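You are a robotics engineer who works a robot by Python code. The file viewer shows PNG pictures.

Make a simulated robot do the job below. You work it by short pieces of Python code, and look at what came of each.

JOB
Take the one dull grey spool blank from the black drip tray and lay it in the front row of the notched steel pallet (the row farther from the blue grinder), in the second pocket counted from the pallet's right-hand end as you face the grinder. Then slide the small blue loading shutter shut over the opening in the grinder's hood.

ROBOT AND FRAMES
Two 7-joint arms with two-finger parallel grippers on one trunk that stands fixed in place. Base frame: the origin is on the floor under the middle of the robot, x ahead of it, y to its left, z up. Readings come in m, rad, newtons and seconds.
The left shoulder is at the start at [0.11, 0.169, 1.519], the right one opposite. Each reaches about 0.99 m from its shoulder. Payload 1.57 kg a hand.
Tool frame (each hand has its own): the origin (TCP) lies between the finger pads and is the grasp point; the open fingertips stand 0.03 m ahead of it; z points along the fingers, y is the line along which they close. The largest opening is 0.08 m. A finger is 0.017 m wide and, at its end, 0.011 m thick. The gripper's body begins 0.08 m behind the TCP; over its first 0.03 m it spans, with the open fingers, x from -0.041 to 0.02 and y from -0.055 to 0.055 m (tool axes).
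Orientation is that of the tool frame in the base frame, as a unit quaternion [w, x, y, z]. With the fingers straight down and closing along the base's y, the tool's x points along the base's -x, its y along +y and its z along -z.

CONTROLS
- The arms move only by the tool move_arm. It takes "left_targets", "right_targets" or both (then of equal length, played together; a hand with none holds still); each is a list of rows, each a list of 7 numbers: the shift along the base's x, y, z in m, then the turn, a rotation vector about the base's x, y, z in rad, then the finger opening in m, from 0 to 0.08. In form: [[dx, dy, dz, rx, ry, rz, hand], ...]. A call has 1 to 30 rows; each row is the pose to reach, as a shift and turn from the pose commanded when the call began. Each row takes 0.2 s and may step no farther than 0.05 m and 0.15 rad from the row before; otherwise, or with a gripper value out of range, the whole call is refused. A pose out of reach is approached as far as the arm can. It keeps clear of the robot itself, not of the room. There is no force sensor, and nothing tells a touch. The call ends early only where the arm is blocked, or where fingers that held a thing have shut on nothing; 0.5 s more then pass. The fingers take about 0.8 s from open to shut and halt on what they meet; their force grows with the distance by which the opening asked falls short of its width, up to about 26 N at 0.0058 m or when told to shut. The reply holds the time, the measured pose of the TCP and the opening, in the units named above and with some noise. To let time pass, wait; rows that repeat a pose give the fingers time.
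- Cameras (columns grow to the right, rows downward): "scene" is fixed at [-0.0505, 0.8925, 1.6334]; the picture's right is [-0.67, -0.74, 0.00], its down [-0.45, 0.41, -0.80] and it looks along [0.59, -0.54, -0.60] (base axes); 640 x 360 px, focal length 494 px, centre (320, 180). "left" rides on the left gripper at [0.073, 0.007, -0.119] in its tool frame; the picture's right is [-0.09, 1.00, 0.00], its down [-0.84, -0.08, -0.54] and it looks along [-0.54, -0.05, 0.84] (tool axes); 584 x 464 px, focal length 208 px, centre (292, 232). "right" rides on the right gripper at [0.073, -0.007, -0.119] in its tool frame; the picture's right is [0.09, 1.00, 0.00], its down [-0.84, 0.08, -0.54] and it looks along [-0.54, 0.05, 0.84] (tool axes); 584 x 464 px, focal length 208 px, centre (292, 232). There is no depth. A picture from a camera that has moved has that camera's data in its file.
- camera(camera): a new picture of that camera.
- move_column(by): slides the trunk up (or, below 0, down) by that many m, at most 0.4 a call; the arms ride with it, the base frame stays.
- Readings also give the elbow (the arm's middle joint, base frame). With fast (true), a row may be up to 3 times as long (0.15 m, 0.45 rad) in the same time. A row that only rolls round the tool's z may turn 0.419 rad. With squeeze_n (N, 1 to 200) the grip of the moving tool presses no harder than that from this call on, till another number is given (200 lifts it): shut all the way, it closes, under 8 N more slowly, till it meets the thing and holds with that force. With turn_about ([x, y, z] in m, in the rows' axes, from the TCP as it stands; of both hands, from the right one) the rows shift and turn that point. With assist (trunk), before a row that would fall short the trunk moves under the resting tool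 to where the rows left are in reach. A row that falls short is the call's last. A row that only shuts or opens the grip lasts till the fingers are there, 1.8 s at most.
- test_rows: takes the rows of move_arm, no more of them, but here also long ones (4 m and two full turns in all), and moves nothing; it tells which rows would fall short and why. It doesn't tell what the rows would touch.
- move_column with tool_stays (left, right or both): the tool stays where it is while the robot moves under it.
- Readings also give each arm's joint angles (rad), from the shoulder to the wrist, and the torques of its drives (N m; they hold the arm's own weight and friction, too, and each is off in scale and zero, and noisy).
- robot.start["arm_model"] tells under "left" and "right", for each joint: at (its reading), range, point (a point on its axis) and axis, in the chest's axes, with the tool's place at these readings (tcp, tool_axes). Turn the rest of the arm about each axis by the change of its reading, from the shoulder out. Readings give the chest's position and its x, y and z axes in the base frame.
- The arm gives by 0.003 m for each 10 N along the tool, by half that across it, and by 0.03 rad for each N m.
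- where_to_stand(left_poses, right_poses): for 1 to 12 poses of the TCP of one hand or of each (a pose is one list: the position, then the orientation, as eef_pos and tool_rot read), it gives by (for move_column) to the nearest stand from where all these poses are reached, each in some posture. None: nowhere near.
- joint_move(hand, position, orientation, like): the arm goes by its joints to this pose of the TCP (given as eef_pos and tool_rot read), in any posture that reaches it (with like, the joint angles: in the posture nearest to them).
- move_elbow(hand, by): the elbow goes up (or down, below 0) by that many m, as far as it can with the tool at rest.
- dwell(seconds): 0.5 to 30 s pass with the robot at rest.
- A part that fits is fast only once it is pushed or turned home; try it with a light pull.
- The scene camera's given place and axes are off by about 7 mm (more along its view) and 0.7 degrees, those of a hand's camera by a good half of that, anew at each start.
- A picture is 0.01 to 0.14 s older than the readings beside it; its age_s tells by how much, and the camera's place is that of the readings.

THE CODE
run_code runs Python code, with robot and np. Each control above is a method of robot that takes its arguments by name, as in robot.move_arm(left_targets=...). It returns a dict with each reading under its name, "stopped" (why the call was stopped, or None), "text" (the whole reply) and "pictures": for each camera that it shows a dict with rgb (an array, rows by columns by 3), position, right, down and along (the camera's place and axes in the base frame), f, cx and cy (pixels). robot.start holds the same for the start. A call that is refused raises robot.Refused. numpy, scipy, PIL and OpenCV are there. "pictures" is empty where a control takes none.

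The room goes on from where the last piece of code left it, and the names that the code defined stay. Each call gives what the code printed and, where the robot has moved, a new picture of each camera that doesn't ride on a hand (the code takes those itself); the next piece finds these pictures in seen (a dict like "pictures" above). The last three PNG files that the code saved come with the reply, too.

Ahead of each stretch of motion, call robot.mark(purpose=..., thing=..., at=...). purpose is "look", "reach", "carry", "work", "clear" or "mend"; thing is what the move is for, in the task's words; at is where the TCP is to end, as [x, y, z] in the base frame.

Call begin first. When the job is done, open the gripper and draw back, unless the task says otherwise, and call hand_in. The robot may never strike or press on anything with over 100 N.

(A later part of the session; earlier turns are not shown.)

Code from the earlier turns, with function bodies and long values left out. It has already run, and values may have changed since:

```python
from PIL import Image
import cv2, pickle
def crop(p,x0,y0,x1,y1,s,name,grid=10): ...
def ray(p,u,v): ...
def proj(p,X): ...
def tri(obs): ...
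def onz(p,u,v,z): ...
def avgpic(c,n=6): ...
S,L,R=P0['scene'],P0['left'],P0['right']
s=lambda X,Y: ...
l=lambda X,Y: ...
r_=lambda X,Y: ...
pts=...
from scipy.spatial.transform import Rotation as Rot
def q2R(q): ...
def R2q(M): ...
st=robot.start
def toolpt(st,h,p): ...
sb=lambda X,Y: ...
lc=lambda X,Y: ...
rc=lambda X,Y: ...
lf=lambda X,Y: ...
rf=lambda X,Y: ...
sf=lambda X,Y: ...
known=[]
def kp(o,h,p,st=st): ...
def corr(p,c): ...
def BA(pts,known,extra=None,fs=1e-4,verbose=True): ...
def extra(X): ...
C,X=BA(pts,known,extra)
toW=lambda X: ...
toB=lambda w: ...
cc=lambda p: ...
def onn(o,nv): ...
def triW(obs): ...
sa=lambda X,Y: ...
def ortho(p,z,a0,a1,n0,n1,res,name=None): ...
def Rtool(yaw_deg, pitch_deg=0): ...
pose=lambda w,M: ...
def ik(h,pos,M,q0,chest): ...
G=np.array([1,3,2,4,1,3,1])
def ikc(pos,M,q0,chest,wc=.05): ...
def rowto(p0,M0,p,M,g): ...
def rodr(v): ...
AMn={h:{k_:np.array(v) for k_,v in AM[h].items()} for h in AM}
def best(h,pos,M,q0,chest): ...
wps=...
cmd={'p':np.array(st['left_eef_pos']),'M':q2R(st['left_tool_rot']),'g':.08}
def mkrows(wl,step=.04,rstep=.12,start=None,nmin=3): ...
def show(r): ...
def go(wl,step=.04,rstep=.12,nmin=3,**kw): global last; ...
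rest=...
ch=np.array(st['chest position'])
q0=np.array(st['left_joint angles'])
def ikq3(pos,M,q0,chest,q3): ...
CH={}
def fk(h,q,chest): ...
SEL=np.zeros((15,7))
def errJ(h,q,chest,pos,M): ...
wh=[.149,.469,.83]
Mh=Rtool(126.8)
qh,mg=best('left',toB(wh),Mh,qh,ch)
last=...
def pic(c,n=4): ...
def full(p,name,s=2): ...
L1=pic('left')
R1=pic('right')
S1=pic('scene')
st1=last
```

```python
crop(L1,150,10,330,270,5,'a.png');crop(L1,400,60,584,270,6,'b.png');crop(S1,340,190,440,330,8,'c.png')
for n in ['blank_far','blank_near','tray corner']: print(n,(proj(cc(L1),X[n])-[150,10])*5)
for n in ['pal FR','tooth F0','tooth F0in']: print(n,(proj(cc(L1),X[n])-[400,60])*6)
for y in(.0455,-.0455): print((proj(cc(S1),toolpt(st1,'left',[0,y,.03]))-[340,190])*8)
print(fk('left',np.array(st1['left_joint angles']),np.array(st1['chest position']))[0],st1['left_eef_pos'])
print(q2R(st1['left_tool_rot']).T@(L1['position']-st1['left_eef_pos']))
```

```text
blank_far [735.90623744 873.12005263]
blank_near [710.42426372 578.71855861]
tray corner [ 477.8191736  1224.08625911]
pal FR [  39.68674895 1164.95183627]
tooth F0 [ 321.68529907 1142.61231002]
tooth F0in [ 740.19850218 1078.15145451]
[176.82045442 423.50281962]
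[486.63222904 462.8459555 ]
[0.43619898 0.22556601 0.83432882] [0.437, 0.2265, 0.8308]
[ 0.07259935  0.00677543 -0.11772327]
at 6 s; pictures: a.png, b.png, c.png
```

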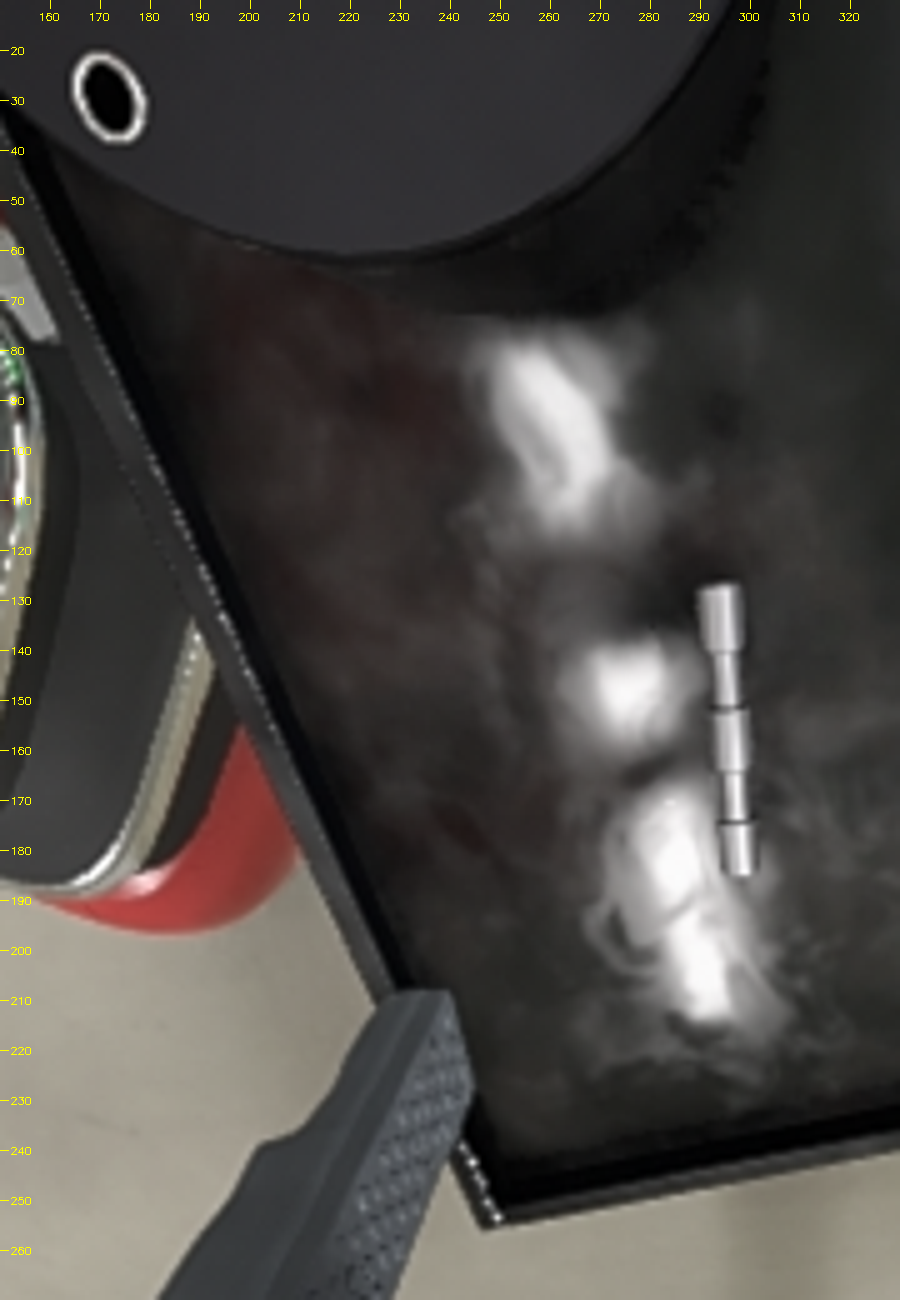

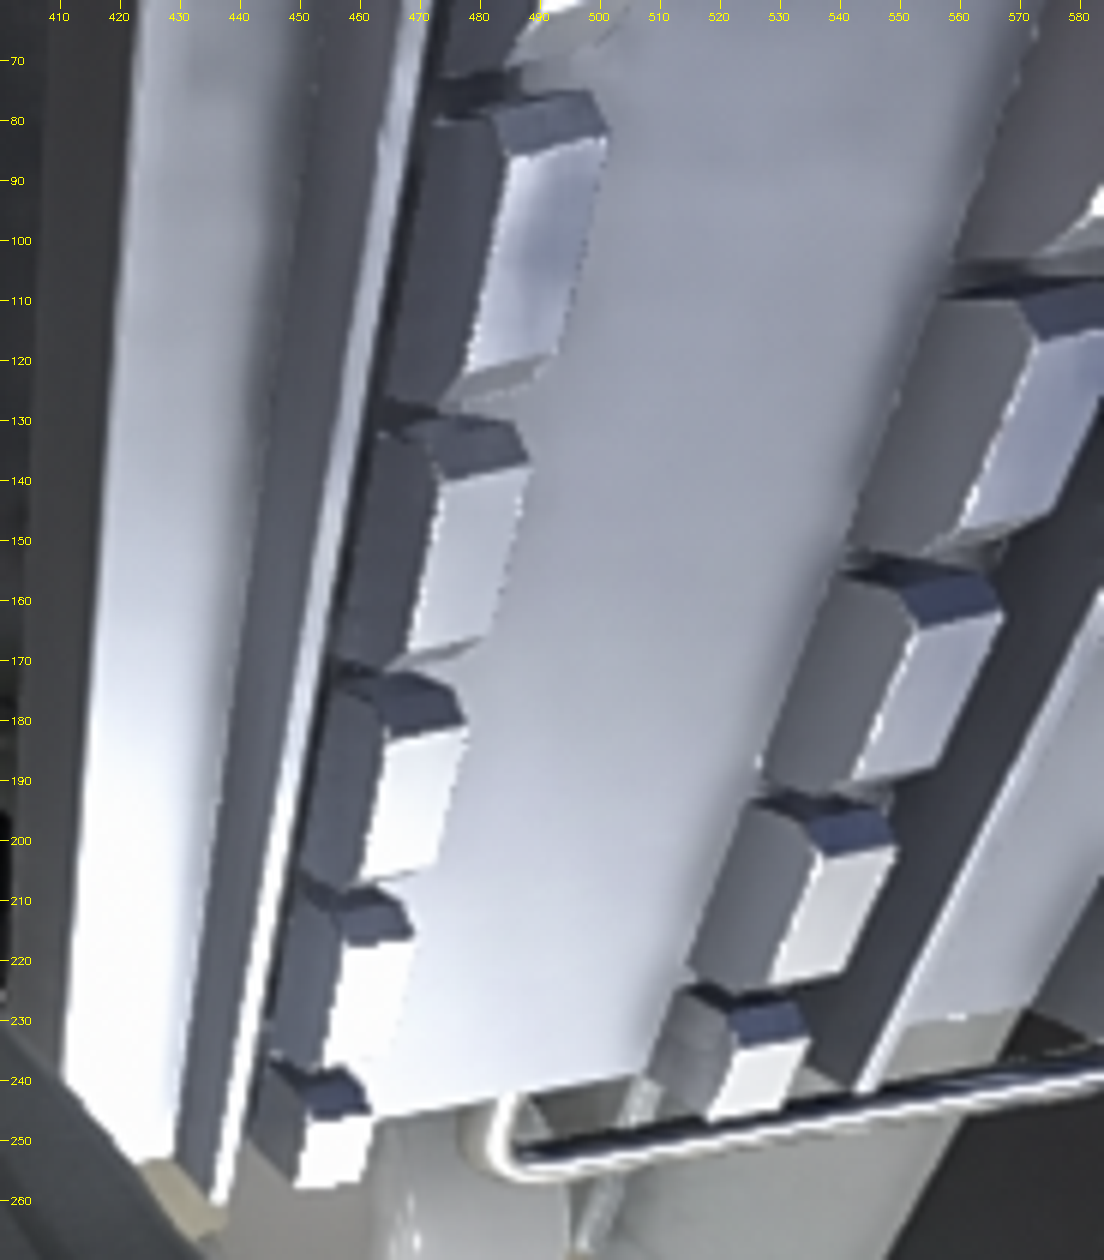

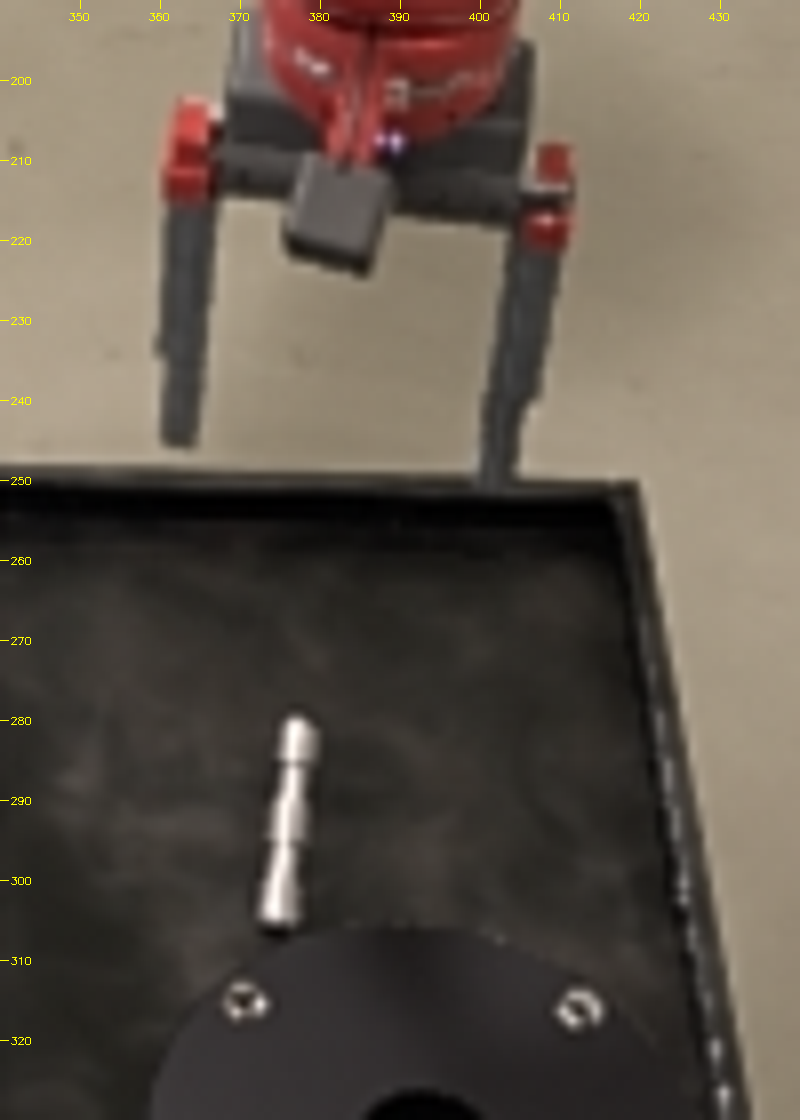

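```python
l1a=lambda X,Y:(L1,150+X/5,10+Y/5); l1b=lambda X,Y:(L1,400+X/6,60+Y/6); s1=lambda X,Y:(S1,340+X/8,190+Y/8)
pts['blank_far'].append(l1a(742,874));pts['blank_near'].append(l1a(719,585));pts['tray corner'].append(l1a(483,1231))
pts['tooth F0'].append(l1b(334,1152));pts['tooth F0in'].append(l1b(757,1080))
pts['bolt2']=[s1(579,1009),l1a(110,97)]
kp(s1(178,437),'left',[0,.0455,.03],st1);kp(s1(496,478),'left',[0,-.0455,.03],st1)
C,X=BA(pts,known,extra)
for n in ['blank_far','blank_near','tray corner','pal FR','tooth F0','tooth F0in']: print(n,toW(X[n]).round(4))
```

```text
cost 43.15891729102044 241 110
[[ 0.0013  0.0005 -0.0059 -0.0163  0.0153  0.0058 -0.    ]
 [-0.0017 -0.0049  0.0105 -0.0008 -0.0104  0.0035 -0.    ]
 [ 0.0011 -0.0024  0.0039 -0.0041 -0.0015 -0.0001  0.    ]] [ 0.00105305 -0.00181387]
[[0.0035 0.0041 0.0029 0.0034 0.0032 0.0019 0.0001]
 [0.0006 0.0012 0.002  0.0017 0.0025 0.002  0.0001]
 [0.0006 0.0012 0.0019 0.0016 0.0027 0.0018 0.0001]]
blank_far [0.4625 0.1948 0.6337] [0.0009 0.0011 0.0031] [[0.1, -0.0], [0.3, -0.2], [0.2, 0.0], [0.0, 0.3]]
blank_near [0.4149 0.2588 0.6342] [0.0007 0.0008 0.0031] [[-0.2, -0.1], [0.1, 0.5], [-0.3, -0.3], [-0.2, -0.2]]
tray corner [0.4519 0.0312 0.6389] [0.001  0.0017 0.0031] [[-0.1, -0.3], [-0.0, 0.0], [-0.1, -0.0], [-0.1, -0.3]]
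pal FR [0.579  0.2281 0.7618] [0.0011 0.0012 0.0028] [[0.2, 0.2], [-0.7, -0.3], [0.7, 1.0]]
pal BR [0.769  0.4192 0.7624] [0.0017 0.0014 0.0028] [[-0.2, 0.5], [-1.0, 0.6], [0.4, -0.3]]
pal BL [0.5067 0.6803 0.7621] [0.0013 0.0011 0.0028] [[-0.1, -0.1], [-0.0, -0.4], [-0.1, 0.4]]
tooth F0 [0.6    0.26   0.7759] [0.0011 0.0007 0.0024] [[0.3, 0.3], [0.2, -0.4], [-0.3, 0.8], [0.0, -0.0]]
tooth F0in [0.6452 0.3032 0.7751] [0.0012 0.0008 0.0024] [[0.0, 0.3], [0.2, 0.2], [0.5, -0.4], [-0.0, 0.4]]
tooth B0in [0.6945 0.3527 0.7756] [0.0013 0.0011 0.0026] [[0.1, 0.2], [-0.2, -0.3], [0.2, 0.7]]
tooth B0 [0.7373 0.3971 0.7757] [0.0014 0.0012 0.0026] [[-0.1, 0.1], [-0.1, -0.0], [-0.0, 0.0]]
sp4 out [0.4235 0.4277 0.7794] [0.0009 0.001  0.0027] [[-0.1, 0.4], [-0.9, 0.7], [0.9, -0.4]]
sp4 in [0.4798 0.4837 0.7789] [0.001  0.0009 0.0026] [[-0.1, -0.2], [-0.1, 0.2], [0.3, -0.3]]
bsp5 f [0.5376 0.4958 0.7795] [0.001  0.001  0.0026] [[-0.4, 0.1], [-0.2, -0.2], [-0.1, 0.0]]
bsp5 b [0.5939 0.5513 0.7789] [0.0012 0.0012 0.0027] [[0.2, -0.5], [1.6, -0.3], [-0.7, 0.0]]
bsp1 f [0.4457 0.5902 0.7797] [0.0011 0.001  0.0027] [[-0.5, -0.0], [0.1, -0.3], [-0.6, -0.2]]
bsp1 b [0.5019 0.6467 0.7792] [0.0012 0.0011 0.0027] [[0.1, -0.1], [0.6, -0.0], [-0.4, -0.1]]
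bolt [0.3611 0.3412 0.7203] [0.0009 0.0011 0.0029] [[0.2, 0.0], [0.1, 0.2]]
scr1 [0.4979 0.7178 0.8106] [0.0013 0.0012 0.0026] [[0.3, 0.1], [-0.1, 0.4], [0.5, 0.0]]
scr2 [0.5482 0.6664 0.8107] [0.0013 0.0011 0.0026] [[-0.1, -0.1], [0.0, -0.2], [-0.2, -0.0]]
scr3 [0.5972 0.6174 0.8107] [0.0013 0.0011 0.0026] [[-0.0, 0.1], [-0.2, 0.4], [0.2, -0.3]]
scr4 [0.6478 0.5684 0.8107] [0.0013 0.0013 0.0026] [[-0.0, 0.1], [0.1, -0.1]]
scr5 [0.6987 0.5173 0.8107] [0.0014 0.0013 0.0026] [[0.1, 0.1], [-0.1, -0.1]]
scr6 [0.7491 0.4668 0.8107] [0.0016 0.0013 0.0026] [[-0.1, -0.3], [0.0, 0.3]]
scr7 [0.7984 0.4168 0.8107] [0.0017 0.0015 0.0026] [[0.3, -0.3], [-0.4, 0.1]]
hole1 [0.9256 0.3234 0.4067] [0.006  0.0028 0.0135] [[-0.0, -0.1], [-0.0, 0.1]]
hole2 [0.93   0.3234 0.5327] [0.0054 0.0025 0.0106] [[0.0, 0.1], [0.0, -0.1]]
dot [1.0686 0.3479 0.7986] [0.0059 0.0023 0.0063] [[-0.0, -0.1], [-0.0, 0.1]]
corner [1.0513 0.2202 0.6367] [0.0066 0.0024 0.009 ] [[0.0, 0.1], [0.0, -0.1]]
bolt2 [0.296  0.2754 0.7206] [0.0008 0.0007 0.0027] [[0.1, -0.0], [0.0, -0.0]]
[ 0.3 -1.2  0.9  1.4 -0.1 -0.8 -0.2  0.  -0.5 -0.3 -0.1  0.2  0.5 -0.4  0.  -0.  -0.3  0.4  0.6 -0.1  0.3 -0.1  0.7 -0.3 -0.9  0.   0.4  0.  -0.1 -1.4  0.  -1.4 -0.3
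  0.3 -0.   0.4 -0.5  0.   0.1 -0.2  0.   0.  -0.   0.  -0.   0.1 -0.3  0.3  0.1 -0.4  0.3 -0.4  0.5 -0. ]
blank_far [0.1893 0.4648 0.6337]
blank_near [0.1104 0.4764 0.6342]
tray corner [0.2974 0.3416 0.6389]
pal FR [0.2481 0.5707 0.7618]
tooth F0 [0.2404 0.6081 0.7759]
tooth F0in [0.2418 0.6706 0.7751]
at 6 s; pictures: none, as the robot has not moved
```

```python
wl=[([.150,.4706,.688],Rtool(126.7),.032)]
print(robot.test_rows(left_targets=mkrows(wl))['text'])
st2=go(wl)
L2=pic('left');S2=pic('scene');R2=pic('right')
full(L2,'a.png');crop(L2,230,90,370,270,7,'b.png');crop(S2,340,230,420,330,10,'c.png')
for n in ['blank_far','blank_near']: print(n,(proj(cc(L2),X[n])-[230,90])*7)
print(proj(cc(L2),X['tray corner'])*2)
```

```text
every row is in reach
stopped None | t 7.6 W [0.151  0.4699 0.6876] cmd [0.15   0.4706 0.688 ] rot err [-0.001  0.003 -0.001] w 0.0324
 q [0.815, 0.037, -0.305, 0.23, -0.674, -0.384, -1.354] tq [0.02, 8.1, -6.4, 1.15, 0.04, 0.05, 0.08] elbow [0.094 0.315 1.043] chest [0.0048, 0.0009, 1.4339]
blank_far [ 490.6536047  1031.55574511]
blank_near [430.89552445 413.79776958]
[450.63947732 652.78818159]
at 8 s; pictures: scene, a.png, b.png, c.png
```

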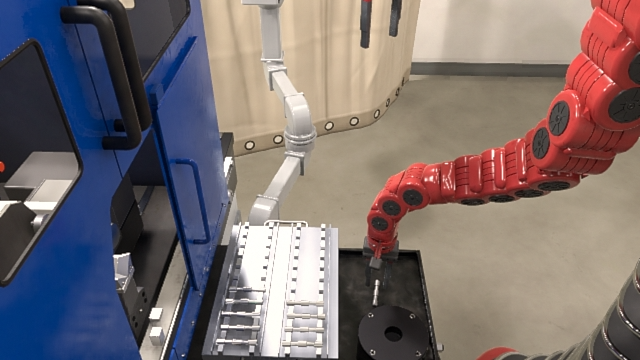

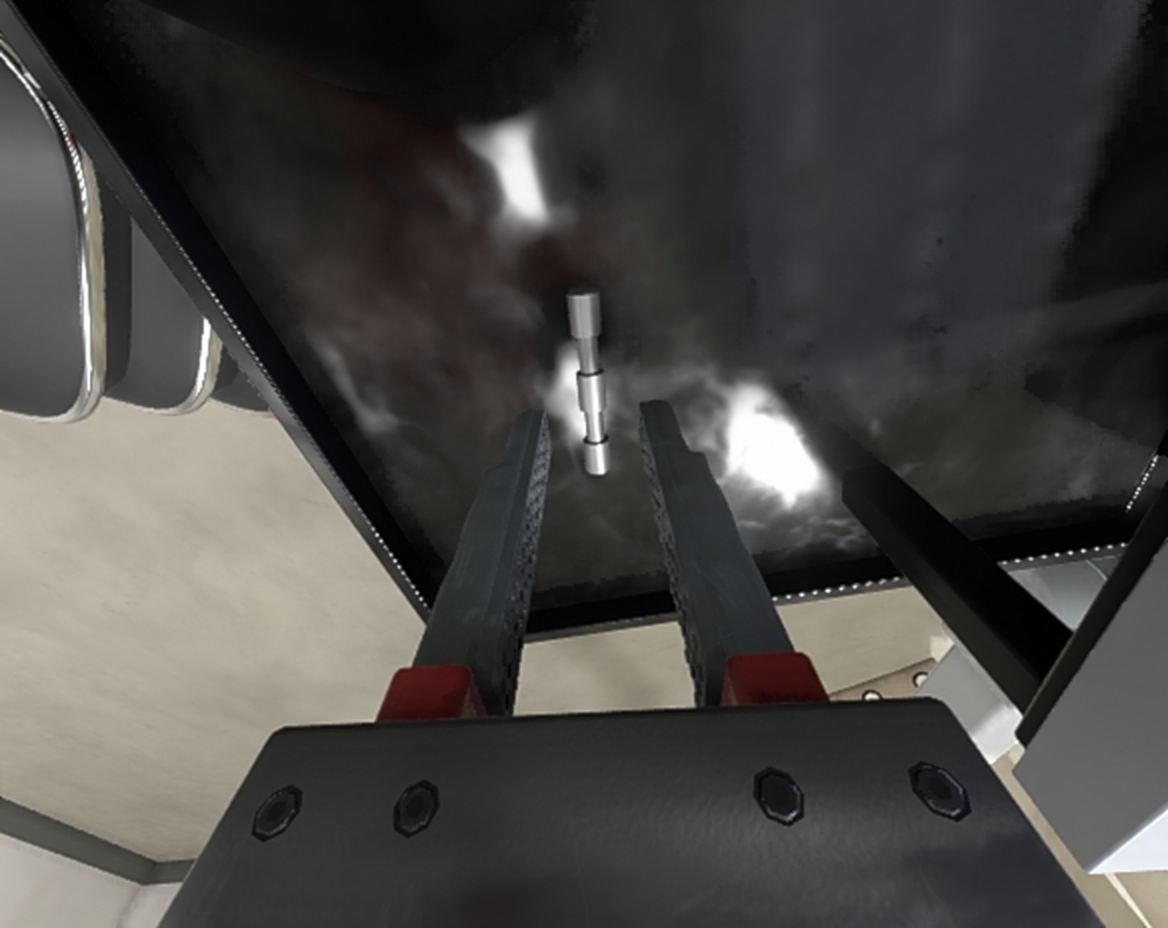

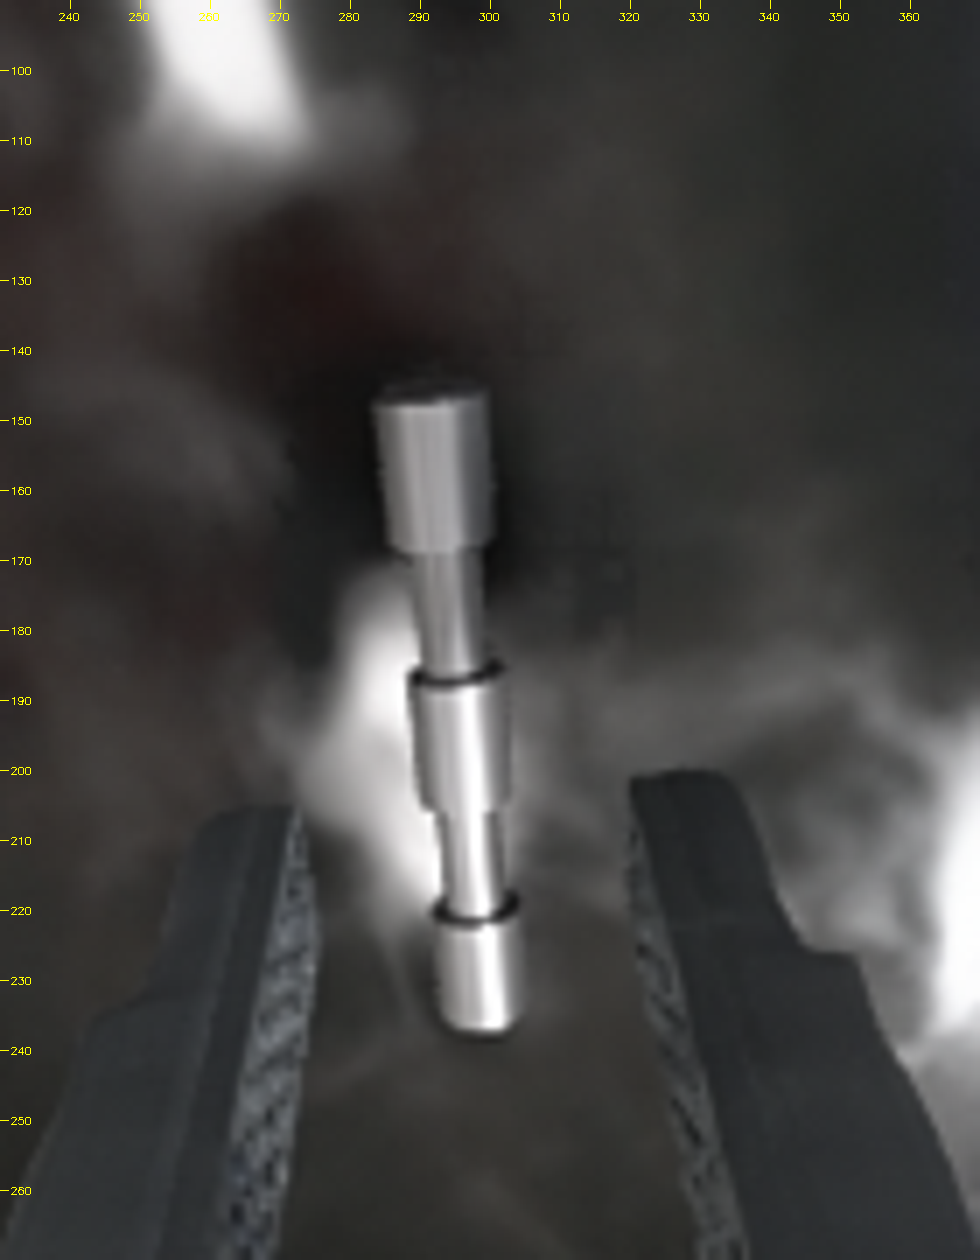

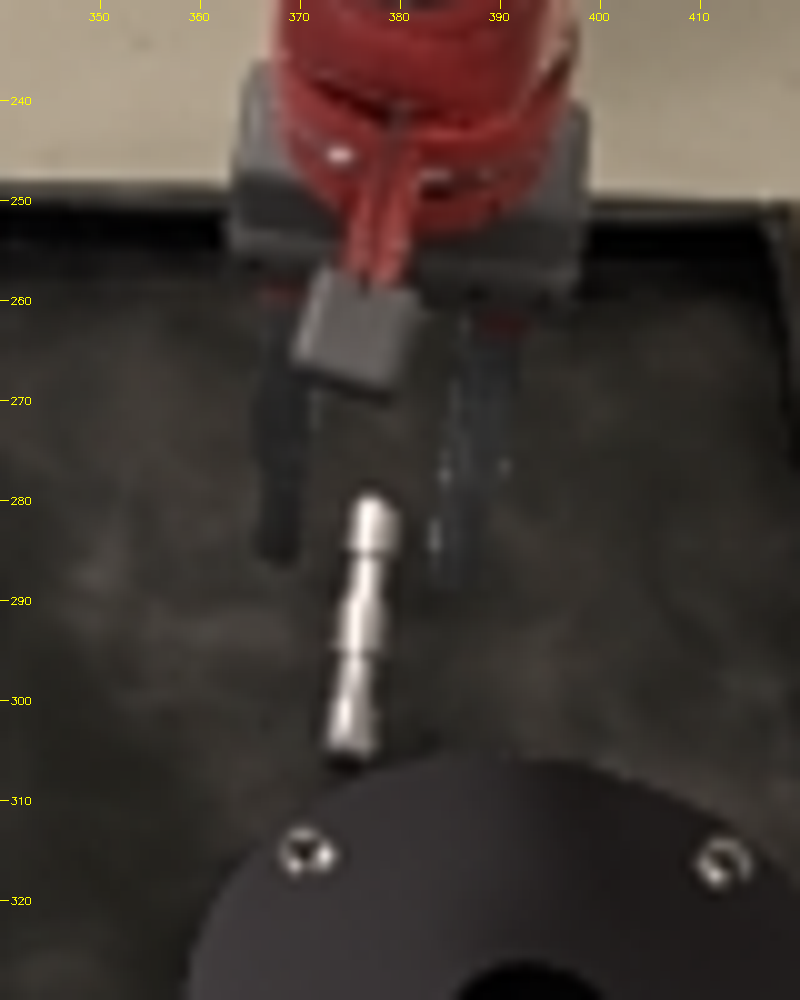

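```python
l2=lambda X,Y:(L2,230+X/7,90+Y/7); s2=lambda X,Y:(S2,340+X/10,230+Y/10)
pts['blank_far']=[s2(374,508),l(291,268),r_(274,304),l1a(742,871),l2(481,1012)]
pts['blank_near']=[s2(350,760),l(371,156),r_(383,229),l1a(719,584),l2(430,394)]
pts['bl_s1']=[l1a(729,708),l2(456,672)]
pts['bl_s2']=[l1a(738,821),l2(475,906)]
kp(l2(297,806),'left',[.0085,-.016,.03],st2);kp(l2(630,777),'left',[.0085,.016,.03],st2)
kp(s2(277,553),'left',[0,.0215,.03],st2)
def extra(X):
    r=[]
    for g,sg in ((['pal FR','pal BR','pal BL'],.001),(['tooth F0','tooth F0in','tooth B0in','tooth B0'],.001),(['scr%d'%i for i in range(1,8)],.0005),(['blank_far','blank_near','bl_s1','bl_s2'],.0003),(['sp4 out','sp4 in','bsp5 f','bsp5 b','bsp1 f','bsp1 b'],.001)):
        z=np.array([X[n][2] for n in g]);r+=list((z-z.mean())/sg)
    return np.array(r)
C,X=BA(pts,known,extra)
for n in ['blank_far','blank_near','bl_s1','bl_s2','tray corner','pal FR','tooth F0','tooth F0in','sp4 out','sp4 in']: print(n,toW(X[n]).round(4))
print(q2R(st2['left_tool_rot']).T@(L2['position']-st2['left_eef_pos']))
```

```text
cost 54.60365614877722 261 116
[[ 0.0019  0.0001 -0.0067 -0.0168  0.0149  0.0054 -0.    ]
 [-0.0019 -0.0044  0.0109  0.0001 -0.0103  0.003   0.    ]
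 [ 0.0012 -0.0023  0.0036 -0.0042 -0.0025 -0.0011  0.    ]] [ 0.00104889 -0.00186836]
[[0.0034 0.0041 0.0028 0.0034 0.0031 0.0018 0.0001]
 [0.0005 0.0012 0.002  0.0015 0.0022 0.0019 0.0001]
 [0.0006 0.0012 0.0019 0.0015 0.0025 0.0017 0.0001]]
blank_far [0.462  0.1935 0.6283] [0.0008 0.001  0.0028] [[0.1, 0.6], [0.5, -0.2], [-0.2, -0.0], [-0.6, 0.1], [0.4, 0.2]]
blank_near [0.4143 0.2587 0.6284] [0.0005 0.0006 0.0028] [[-0.5, 0.1], [0.6, 0.7], [-0.5, -0.2], [-0.3, -1.0], [-0.1, 0.4]]
tray corner [0.4519 0.0303 0.638 ] [0.001  0.0016 0.0031] [[-0.0, -0.4], [-0.0, 0.1], [-0.0, 0.0], [-0.1, -0.3]]
pal FR [0.5791 0.2276 0.7609] [0.0011 0.0012 0.0028] [[0.2, 0.2], [-0.7, -0.3], [0.6, 1.0]]
pal BR [0.7693 0.4191 0.7614] [0.0016 0.0013 0.0028] [[-0.2, 0.5], [-0.9, 0.6], [0.4, -0.3]]
pal BL [0.5066 0.6803 0.7611] [0.0013 0.0011 0.0027] [[-0.1, -0.0], [-0.1, -0.4], [-0.0, 0.4]]
tooth F0 [0.6002 0.2595 0.7754] [0.0011 0.0007 0.0024] [[0.3, 0.1], [0.2, -0.4], [-0.3, 0.9], [-0.0, -0.1]]
tooth F0in [0.6453 0.3028 0.7746] [0.0011 0.0007 0.0024] [[0.0, 0.2], [0.2, 0.3], [0.5, -0.3], [-0.0, 0.3]]
tooth B0in [0.6946 0.3524 0.7749] [0.0013 0.0011 0.0026] [[0.1, 0.1], [-0.2, -0.3], [0.2, 0.7]]
tooth B0 [0.7374 0.3969 0.775 ] [0.0013 0.0011 0.0026] [[-0.0, 0.0], [-0.1, -0.0], [0.0, 0.0]]
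sp4 out [0.4233 0.4274 0.7785] [0.0009 0.001  0.0026] [[-0.1, 0.4], [-0.9, 0.7], [0.9, -0.4]]
sp4 in [0.4797 0.4835 0.778 ] [0.0009 0.0009 0.0026] [[-0.1, -0.2], [-0.1, 0.2], [0.2, -0.3]]
bsp5 f [0.5376 0.4956 0.7786] [0.001  0.0009 0.0026] [[-0.4, 0.1], [-0.2, -0.2], [-0.1, 0.0]]
bsp5 b [0.5939 0.5512 0.778 ] [0.0012 0.0012 0.0026] [[0.2, -0.5], [1.6, -0.3], [-0.7, 0.0]]
bsp1 f [0.4455 0.5901 0.7788] [0.0011 0.001  0.0026] [[-0.4, -0.0], [0.1, -0.2], [-0.6, -0.2]]
bsp1 b [0.5017 0.6467 0.7783] [0.0012 0.0011 0.0026] [[0.1, -0.1], [0.5, 0.0], [-0.4, -0.1]]
bolt [0.3609 0.3408 0.7194] [0.0009 0.0011 0.0028] [[0.2, 0.0], [0.1, 0.2]]
scr1 [0.4978 0.7178 0.8097] [0.0013 0.0011 0.0026] [[0.4, 0.1], [-0.1, 0.4], [0.6, 0.0]]
scr2 [0.5482 0.6665 0.8098] [0.0012 0.0011 0.0026] [[-0.1, -0.1], [0.0, -0.1], [-0.1, 0.0]]
scr3 [0.5972 0.6174 0.8098] [0.0012 0.0011 0.0026] [[0.0, 0.1], [-0.2, 0.4], [0.3, -0.3]]
scr4 [0.6478 0.5683 0.8098] [0.0013 0.0013 0.0026] [[-0.0, 0.1], [0.1, -0.1]]
scr5 [0.6988 0.5172 0.8098] [0.0014 0.0013 0.0026] [[0.1, 0.0], [-0.2, -0.1]]
scr6 [0.7493 0.4667 0.8098] [0.0015 0.0013 0.0026] [[-0.0, -0.3], [-0.0, 0.3]]
scr7 [0.7987 0.4166 0.8098] [0.0017 0.0014 0.0026] [[0.3, -0.3], [-0.4, 0.1]]
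hole1 [0.9266 0.323  0.4039] [0.0059 0.0026 0.0136] [[-0.0, -0.0], [-0.0, 0.0]]
hole2 [0.9308 0.3231 0.5307] [0.0054 0.0024 0.0106] [[0.0, 0.2], [0.0, -0.2]]
dot [1.0691 0.3477 0.7979] [0.0059 0.0022 0.0063] [[-0.0, -0.0], [-0.0, 0.0]]
corner [1.0523 0.2198 0.6351] [0.0066 0.0022 0.0091] [[0.0, 0.2], [0.0, -0.2]]
bolt2 [0.2956 0.2749 0.7199] [0.0008 0.0007 0.0027] [[0.1, -0.0], [0.0, -0.0]]
bl_s1 [0.4334 0.2333 0.6283] [0.0006 0.0008 0.0028] [[-0.2, -0.8], [0.1, 0.4]]
bl_s2 [0.4524 0.2071 0.6283] [0.0008 0.001  0.0028] [[-0.4, -0.6], [0.2, 0.4]]
[ 0.6 -1.7  1.2  1.   0.6 -1.3  0.4 -0.4 -0.3 -0.4  0.1  0.   0.5 -0.5 -0.  -0.1 -0.3  0.4  0.5 -0.1  0.2 -0.1  0.6 -0.3 -0.8  0.2  0.4  0.2 -0.2 -1.5 -0.2 -1.6 -0.6
  0.2 -1.1  0.1  0.3 -1.5 -0.3  0.3 -0.1  0.4 -0.4 -0.1  0.  -0.2  0.   0.  -0.   0.1 -0.   0.1  0.   0.2 -0.1 -0.1  0.1 -0.4  0.3 -0.4  0.5 -0.1]
blank_far [0.1899 0.4635 0.6283]
blank_near [0.11   0.4759 0.6284]
bl_s1 [0.1415 0.4714 0.6283]
bl_s2 [0.1735 0.4664 0.6283]
tray corner [0.2981 0.3409 0.638 ]
pal FR [0.2486 0.5704 0.7609]
tooth F0 [0.2409 0.6079 0.7754]
tooth F0in [0.2422 0.6705 0.7746]
sp4 out [-0.0029  0.6015  0.7785]
sp4 in [-0.0027  0.681   0.778 ]
[ 0.07379427  0.00703212 -0.12085373]
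at 8 s; pictures: none, as the robot has not moved
```

```python
def fkb(r,h='left'):
    p,M,_,_=fk(h,np.array(r[h+'_joint angles']),np.zeros(3));A=np.array(r['chest axes']).T
    return A@p+r['chest position']
mnt={'left':np.array([.0732,.0068,-.119]),'right':np.array([.0732,-.0068,-.119])}
for r,pl,pr in((st,L,R),(st1,L1,R1),(st2,L2,R2)):
    for h,p in(('left',pl),('right',pr)):
        print(h,'eef',toW(r[h+'_eef_pos']).round(4),'fk',toW(fkb(r,h)).round(4),'cam',toW(p['position']-q2R(r[h+'_tool_rot'])@mnt[h]).round(4),p['along'])
g=lambda p:cv2.cvtColor(p['rgb'],cv2.COLOR_RGB2GRAY)[110:200,400:520].astype(np.float32)
print(cv2.phaseCorrelate(g(R),g(R1)),cv2.phaseCorrelate(g(R),g(R2)))
for i in range(3): print(robot.camera(camera='left')['pictures']['left']['position'])
```

```text
left eef [0.1865 0.6925 1.2236] fk [0.1848 0.69   1.2277] cam [0.1866 0.6922 1.2252] [ 0.5377 -0.0505 -0.8416]
right eef [0.3466 0.4947 1.2486] fk [0.3445 0.493  1.2495] cam [0.3468 0.496  1.2486] [ 0.5368  0.0488 -0.8422]
left eef [0.1488 0.4692 0.8308] fk [0.148  0.4667 0.8331] cam [0.1494 0.4691 0.8295] [ 0.285  -0.4615 -0.8401]
right eef [0.347  0.495  1.2475] fk [0.346  0.4927 1.2513] cam [0.3479 0.4954 1.2462] [ 0.538   0.0479 -0.8416]
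left eef [0.151  0.4699 0.6876] fk [0.1502 0.4685 0.6905] cam [0.1504 0.4702 0.6895] [ 0.2794 -0.4616 -0.842 ]
right eef [0.3469 0.4953 1.2474] fk [0.3452 0.4929 1.251 ] cam [0.3477 0.4955 1.2461] [ 0.538   0.0478 -0.8416]
((0.2585885407524273, 0.39124346873283855), 0.8558215339095504) ((0.4436807092212902, 0.0868802171328582), 0.8622744373038963)
[0.4009 0.289  0.8085]
[0.4009 0.289  0.8085]
[0.4009 0.289  0.8085]
at 8 s; pictures: none, as the robot has not moved
```

```python
fko={'left':toB([-.0011,-.0021,.003]),'right':toB([-.002,-.0025,.0033])}
def fuse(p,r,cp=None):
    h=p['cam'];M=q2R(r[h+'_tool_rot'])
    p.setdefault('pos0',p['position'].copy())
    est=[np.array(r[h+'_eef_pos']),fkb(r,h)-fko[h],p['pos0']-M@mnt[h]]+([cp] if cp is not None else [])
    p['tcp']=np.mean(est,0);p['M']=M;p['position']=p['tcp']+M@mnt[h]
fuse(L,st);fuse(R,st);fuse(L1,st1,toB(wh));fuse(L2,st2,cmd['p'])
for i,(o,pp,M,q) in enumerate(known):
    for r,p in((st,L),(st,R),(st1,L1),(st2,L2)):
        if np.allclose(pp,r[p['cam']+'_eef_pos'],atol=1e-6): known[i]=(o,p['tcp'],M,q)
C,X=BA(pts,known,extra,verbose=False);print(C)
for n in ['blank_far','blank_near','bl_s1','bl_s2','tray corner','pal FR','tooth F0','tooth F0in','sp4 out','sp4 in']: print(n,toW(X[n]).round(4),[list((proj(cc(p),X[n])-[u,v]).round(1)) for p,u,v in pts[n]])
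print(toW(L2['tcp']))
# fingertip corner depth from the change of opening
for o in (l2(297,806),l2(630,777)):
    p=cc(L2);o_,d=ray(p,o[1],o[2]);Xt=o_+d*.1494/(d@p['along']);print(toW(Xt).round(4),(L2['M'].T@(Xt-L2['tcp'])).round(4))
print(triW(pts['blank_far'][3:]),triW(pts['blank_near'][3:]),triW(pts['bl_s2']))
```

```text
{'scene': array([ 0.00232868, -0.00066808, -0.00525976, -0.01728801,  0.01457525,  0.0049297 , -0.00000063]), 'left': array([-0.00223578, -0.00397833,  0.00996704,  0.00089596, -0.00926849,  0.00251538,  0.000001  ]), 'right': array([ 0.00168321, -0.00129573,  0.00352212, -0.0034947 , -0.00079378, -0.0013195 ,  0.00000075])}
blank_far [0.189  0.4638 0.6296] [[0.1, 0.7], [0.5, -0.1], [-0.3, -0.1], [-0.5, -0.1], [0.4, 0.4]]
blank_near [0.1096 0.476  0.6296] [[-0.5, 0.2], [0.6, 0.9], [-0.7, -0.2], [-0.2, -0.8], [-0.2, 0.3]]
bl_s1 [0.1409 0.4715 0.6296] [[-0.1, -0.8], [0.1, 0.4]]
bl_s2 [0.1727 0.4665 0.6295] [[-0.3, -0.8], [0.2, 0.5]]
tray corner [0.2971 0.3415 0.6398] [[-0.0, -0.4], [-0.1, 0.1], [-0.1, -0.1], [0.0, -0.4]]
pal FR [0.2476 0.5705 0.7624] [[0.2, 0.1], [-0.7, -0.3], [0.7, 1.0]]
tooth F0 [0.24   0.6078 0.7771] [[0.3, 0.0], [0.2, -0.4], [-0.3, 0.9], [-0.0, -0.1]]
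tooth F0in [0.2412 0.6703 0.7764] [[0.0, 0.1], [0.2, 0.3], [0.6, -0.3], [-0.1, 0.2]]
sp4 out [-0.0033  0.6013  0.7801] [[-0.1, 0.4], [-0.9, 0.7], [0.9, -0.4]]
sp4 in [-0.0032  0.6807  0.7795] [[-0.0, -0.2], [-0.1, 0.2], [0.3, -0.3]]
[0.15066501 0.4703073  0.688139  ]
[0.1394 0.4549 0.6605] [ 0.0089 -0.0168  0.0277]
[0.1453 0.4887 0.6586] [0.008  0.0175 0.0295]
(array([0.1901, 0.4638, 0.6274]), [array([-0.3, -0. ]), array([0.6, 0. ])]) (array([0.112 , 0.4756, 0.6158]), [array([-0.1, -0. ]), array([0.2, 0. ])]) (array([0.1761, 0.466 , 0.6225]), [array([-0.2, -0. ]), array([0.3, 0. ])])
at 8 s; pictures: none, as the robot has not moved
```

```python
def camR(p):
    A=np.array([p['right'],p['down'],p['along']]).T;U,_,Vt=np.linalg.svd(A);return U@Vt
mR=Rot.from_matrix([q2R(r['left_tool_rot']).T@camR(p) for r,p in((st,L),(st1,L1),(st2,L2))]);mRm=mR.mean().as_matrix()
print((mR*mR.mean().inv()).as_rotvec().round(4))
def fuseR(p,r,Mc):
    p.setdefault('R0',camR(p))
    M=Rot.from_matrix([p['R0']@mRm.T,q2R(r['left_tool_rot']),Mc]).mean().as_matrix()
    p['M']=M;p['right'],p['down'],p['along']=(M@mRm).T;p['position']=p['tcp']+M@mnt['left']
fuseR(L1,st1,Mh);fuseR(L2,st2,cmd['M'])
known=known[:14]
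def kq(o,p,loc): known.append((o,p['tcp'],p['M'],np.array(loc)))
kq(s1(178,447),L1,[.0085,.0455,.03]);kq(s1(496,488),L1,[.0085,-.0455,.03]);kq(s2(277,564),L2,[.0085,.0215,.03])
kq(l2(297,806),L2,[.0085,-.016,.03]);kq(l2(630,777),L2,[.0085,.016,.03])
pts['blank_far'][0]=s2(374,511);pts['blank_near'][0]=s2(350,757)
C,X=BA(pts,known,extra,verbose=False);print(C)
for n in ['blank_far','blank_near','bl_s1','bl_s2','tray corner','pal FR','tooth F0','tooth F0in','sp4 out','sp4 in']: print(n,toW(X[n]).round(4),[list((proj(cc(p),X[n])-[u,v]).round(1)) for p,u,v in pts[n]])
print([(proj(cc(p),o+M@(q+[0,np.sign(q[1])*.001,-.0014]))-[u,v]).round(1) for (p,u,v),o,M,q in known])
for o in (l2(297,806),l2(630,777)):
    p=cc(L2);o_,d=ray(p,o[1],o[2]);Xt=o_+d*.1494/(d@p['along']);print(toW(Xt).round(4),(L2['M'].T@(Xt-L2['tcp'])).round(4))
```

```text
[[-0.0006 -0.0013  0.0007]
 [ 0.0014 -0.0012 -0.0006]
 [-0.0008  0.0025 -0.0001]]
{'scene': array([ 0.00182007,  0.00064322, -0.00616318, -0.01648495,  0.01495653,  0.00593837, -0.0000007 ]), 'left': array([-0.00208604, -0.00436212,  0.01007082,  0.0000234 , -0.00975683,  0.00317526,  0.0000004 ]), 'right': array([ 0.00186331, -0.00131773,  0.00335635, -0.00372319, -0.00167366, -0.00103902,  0.0000012 ])}
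blank_far [0.189  0.4638 0.6297] [[0.1, 0.2], [0.4, -0.3], [-0.2, -0.1], [-0.5, 0.1], [0.4, 0.1]]
blank_near [0.1098 0.4761 0.6298] [[-0.4, 0.1], [0.5, 0.8], [-0.6, -0.2], [-0.3, -0.4], [-0.1, 0.1]]
bl_s1 [0.141  0.4716 0.6297] [[-0.2, -0.5], [0.1, 0.3]]
bl_s2 [0.1727 0.4666 0.6297] [[-0.4, -0.5], [0.2, 0.3]]
tray corner [0.2972 0.3413 0.6388] [[0.0, -0.4], [-0.1, 0.0], [-0.1, -0.1], [0.1, -0.4]]
pal FR [0.2478 0.5706 0.7616] [[0.2, 0.2], [-0.7, -0.3], [0.6, 0.9]]
tooth F0 [0.2402 0.608  0.7767] [[0.3, -0.1], [0.2, -0.3], [-0.3, 0.9], [-0.0, -0.2]]
tooth F0in [0.2414 0.6705 0.776 ] [[0.0, 0.0], [0.2, 0.3], [0.6, -0.3], [-0.1, 0.2]]
sp4 out [-0.0034  0.6017  0.7792] [[-0.1, 0.4], [-0.9, 0.7], [0.9, -0.4]]
sp4 in [-0.0032  0.6811  0.7787] [[-0.0, -0.2], [-0.1, 0.2], [0.2, -0.3]]
[array([ 0.2, -1. ]), array([0.7, 1.4]), array([ 0.2, -0.6]), array([0. , 0.2]), array([ 0.1, -0.3]), array([ 0.4, -0.1]), array([-0.1, -0.5]), array([-0.5, -0.3]), array([-0.2,  0. ]), array([ 0.5, -0.4]), array([-0.2,  0.3]), array([0.1, 0.1]), array([-0.7,  0.3]), array([0.4, 0.2]), array([-0.5,  0.2]), array([-0.2,  0.1]), array([-0.1,  0.2]), array([-0.1, -0.3]), array([-0.5, -0.4])]
[0.1396 0.4549 0.6604] [ 0.0086 -0.0168  0.0277]
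[0.1455 0.4887 0.6586] [0.0077 0.0175 0.0296]
at 8 s; pictures: none, as the robot has not moved
```

```python
wg=[.149,.4702,.654];Mg=Rtool(126.3)
robot.mark(purpose='reach',thing='dull grey spool blank',at=list(map(float,toB(wg))))
rows=mkrows([(wg,Mg,.026)],step=.015)
rows.append(rows[-1][:6]+[0.0])
last=robot.move_arm(left_targets=rows);cmd.update(p=toB(wg),M=Mg,g=0.);show(last);st3=last
L3=pic('left');S3=pic('scene');fuse(L3,st3,cmd['p']);fuseR(L3,st3,cmd['M'])
crop(L3,230,130,370,300,7,'b.png');crop(S3,340,230,420,330,10,'c.png');
```

```text
stopped None | t 9.4 W [0.1486 0.4711 0.6535] cmd [0.149  0.4702 0.654 ] rot err [0.    0.004 0.004] w 0.0108
 q [0.841, 0.089, -0.265, 0.133, -0.642, -0.318, -1.213] tq [0.09, 8.35, -6.5, 1.79, 0.0, 0.09, 0.06] elbow [0.079 0.346 1.035] chest [0.0048, 0.001, 1.4339]
at 9 s; pictures: scene, b.png, c.png
```

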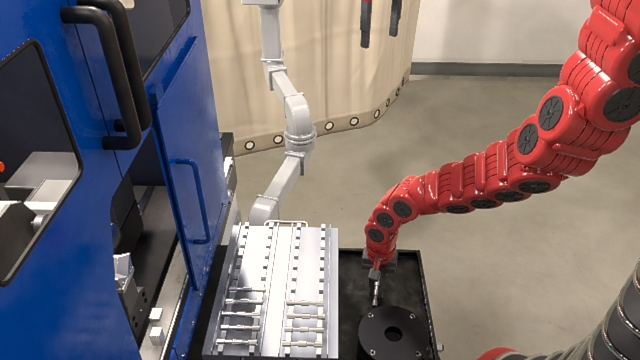

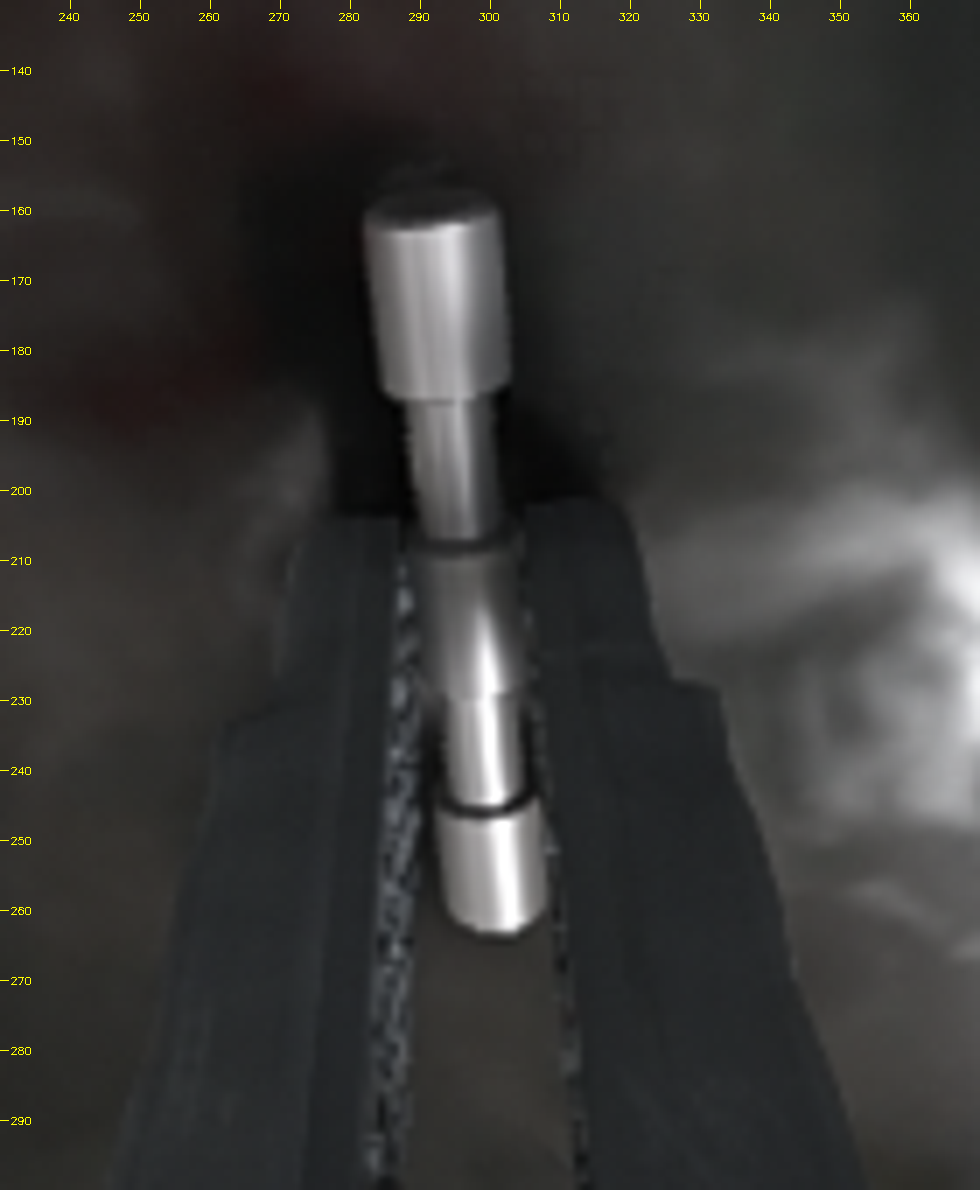

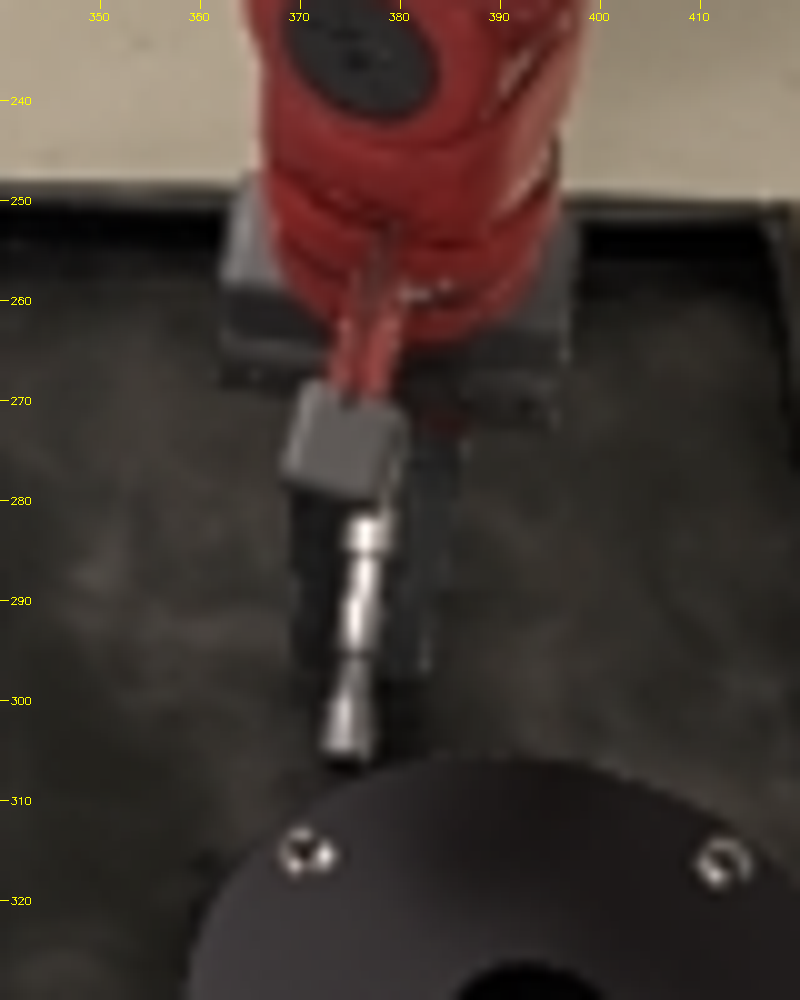

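```python
wl=[([.15,.473,.755],Rtool(135),0),([.157,.50,.83],Rtool(160),0),([.177,.575,.858],Rtool(200),0),([.195,.639,.833],Rtool(225),0)]
t=robot.test_rows(left_targets=mkrows(wl))['text'];print(t,len(mkrows(wl)))
if t.startswith('every'):
    robot.mark(purpose='carry',thing='dull grey spool blank',at=list(map(float,toB([.195,.639,.802]))))
    st4=go(wl)
    L4=pic('left');S4=pic('scene');R4=pic('right');fuse(L4,st4,cmd['p']);fuseR(L4,st4,cmd['M'])
    full(L4,'a.png');crop(L4,190,110,420,300,5,'b.png');crop(S4,270,180,360,290,10,'c.png')
```

```text
every row is in reach 18
stopped None | t 14.6 W [0.1946 0.6385 0.8334] cmd [0.195 0.639 0.833] rot err [ 0.     0.    -0.004] w 0.0108
 q [0.941, 0.265, -0.386, 0.094, -0.522, -0.454, 0.567] tq [-0.04, 13.35, -6.97, 1.81, -0.06, 0.07, 0.09] elbow [0.095 0.485 1.164] chest [0.0049, 0.0016, 1.4327]
at 15 s; pictures: scene, a.png, b.png, c.png
```

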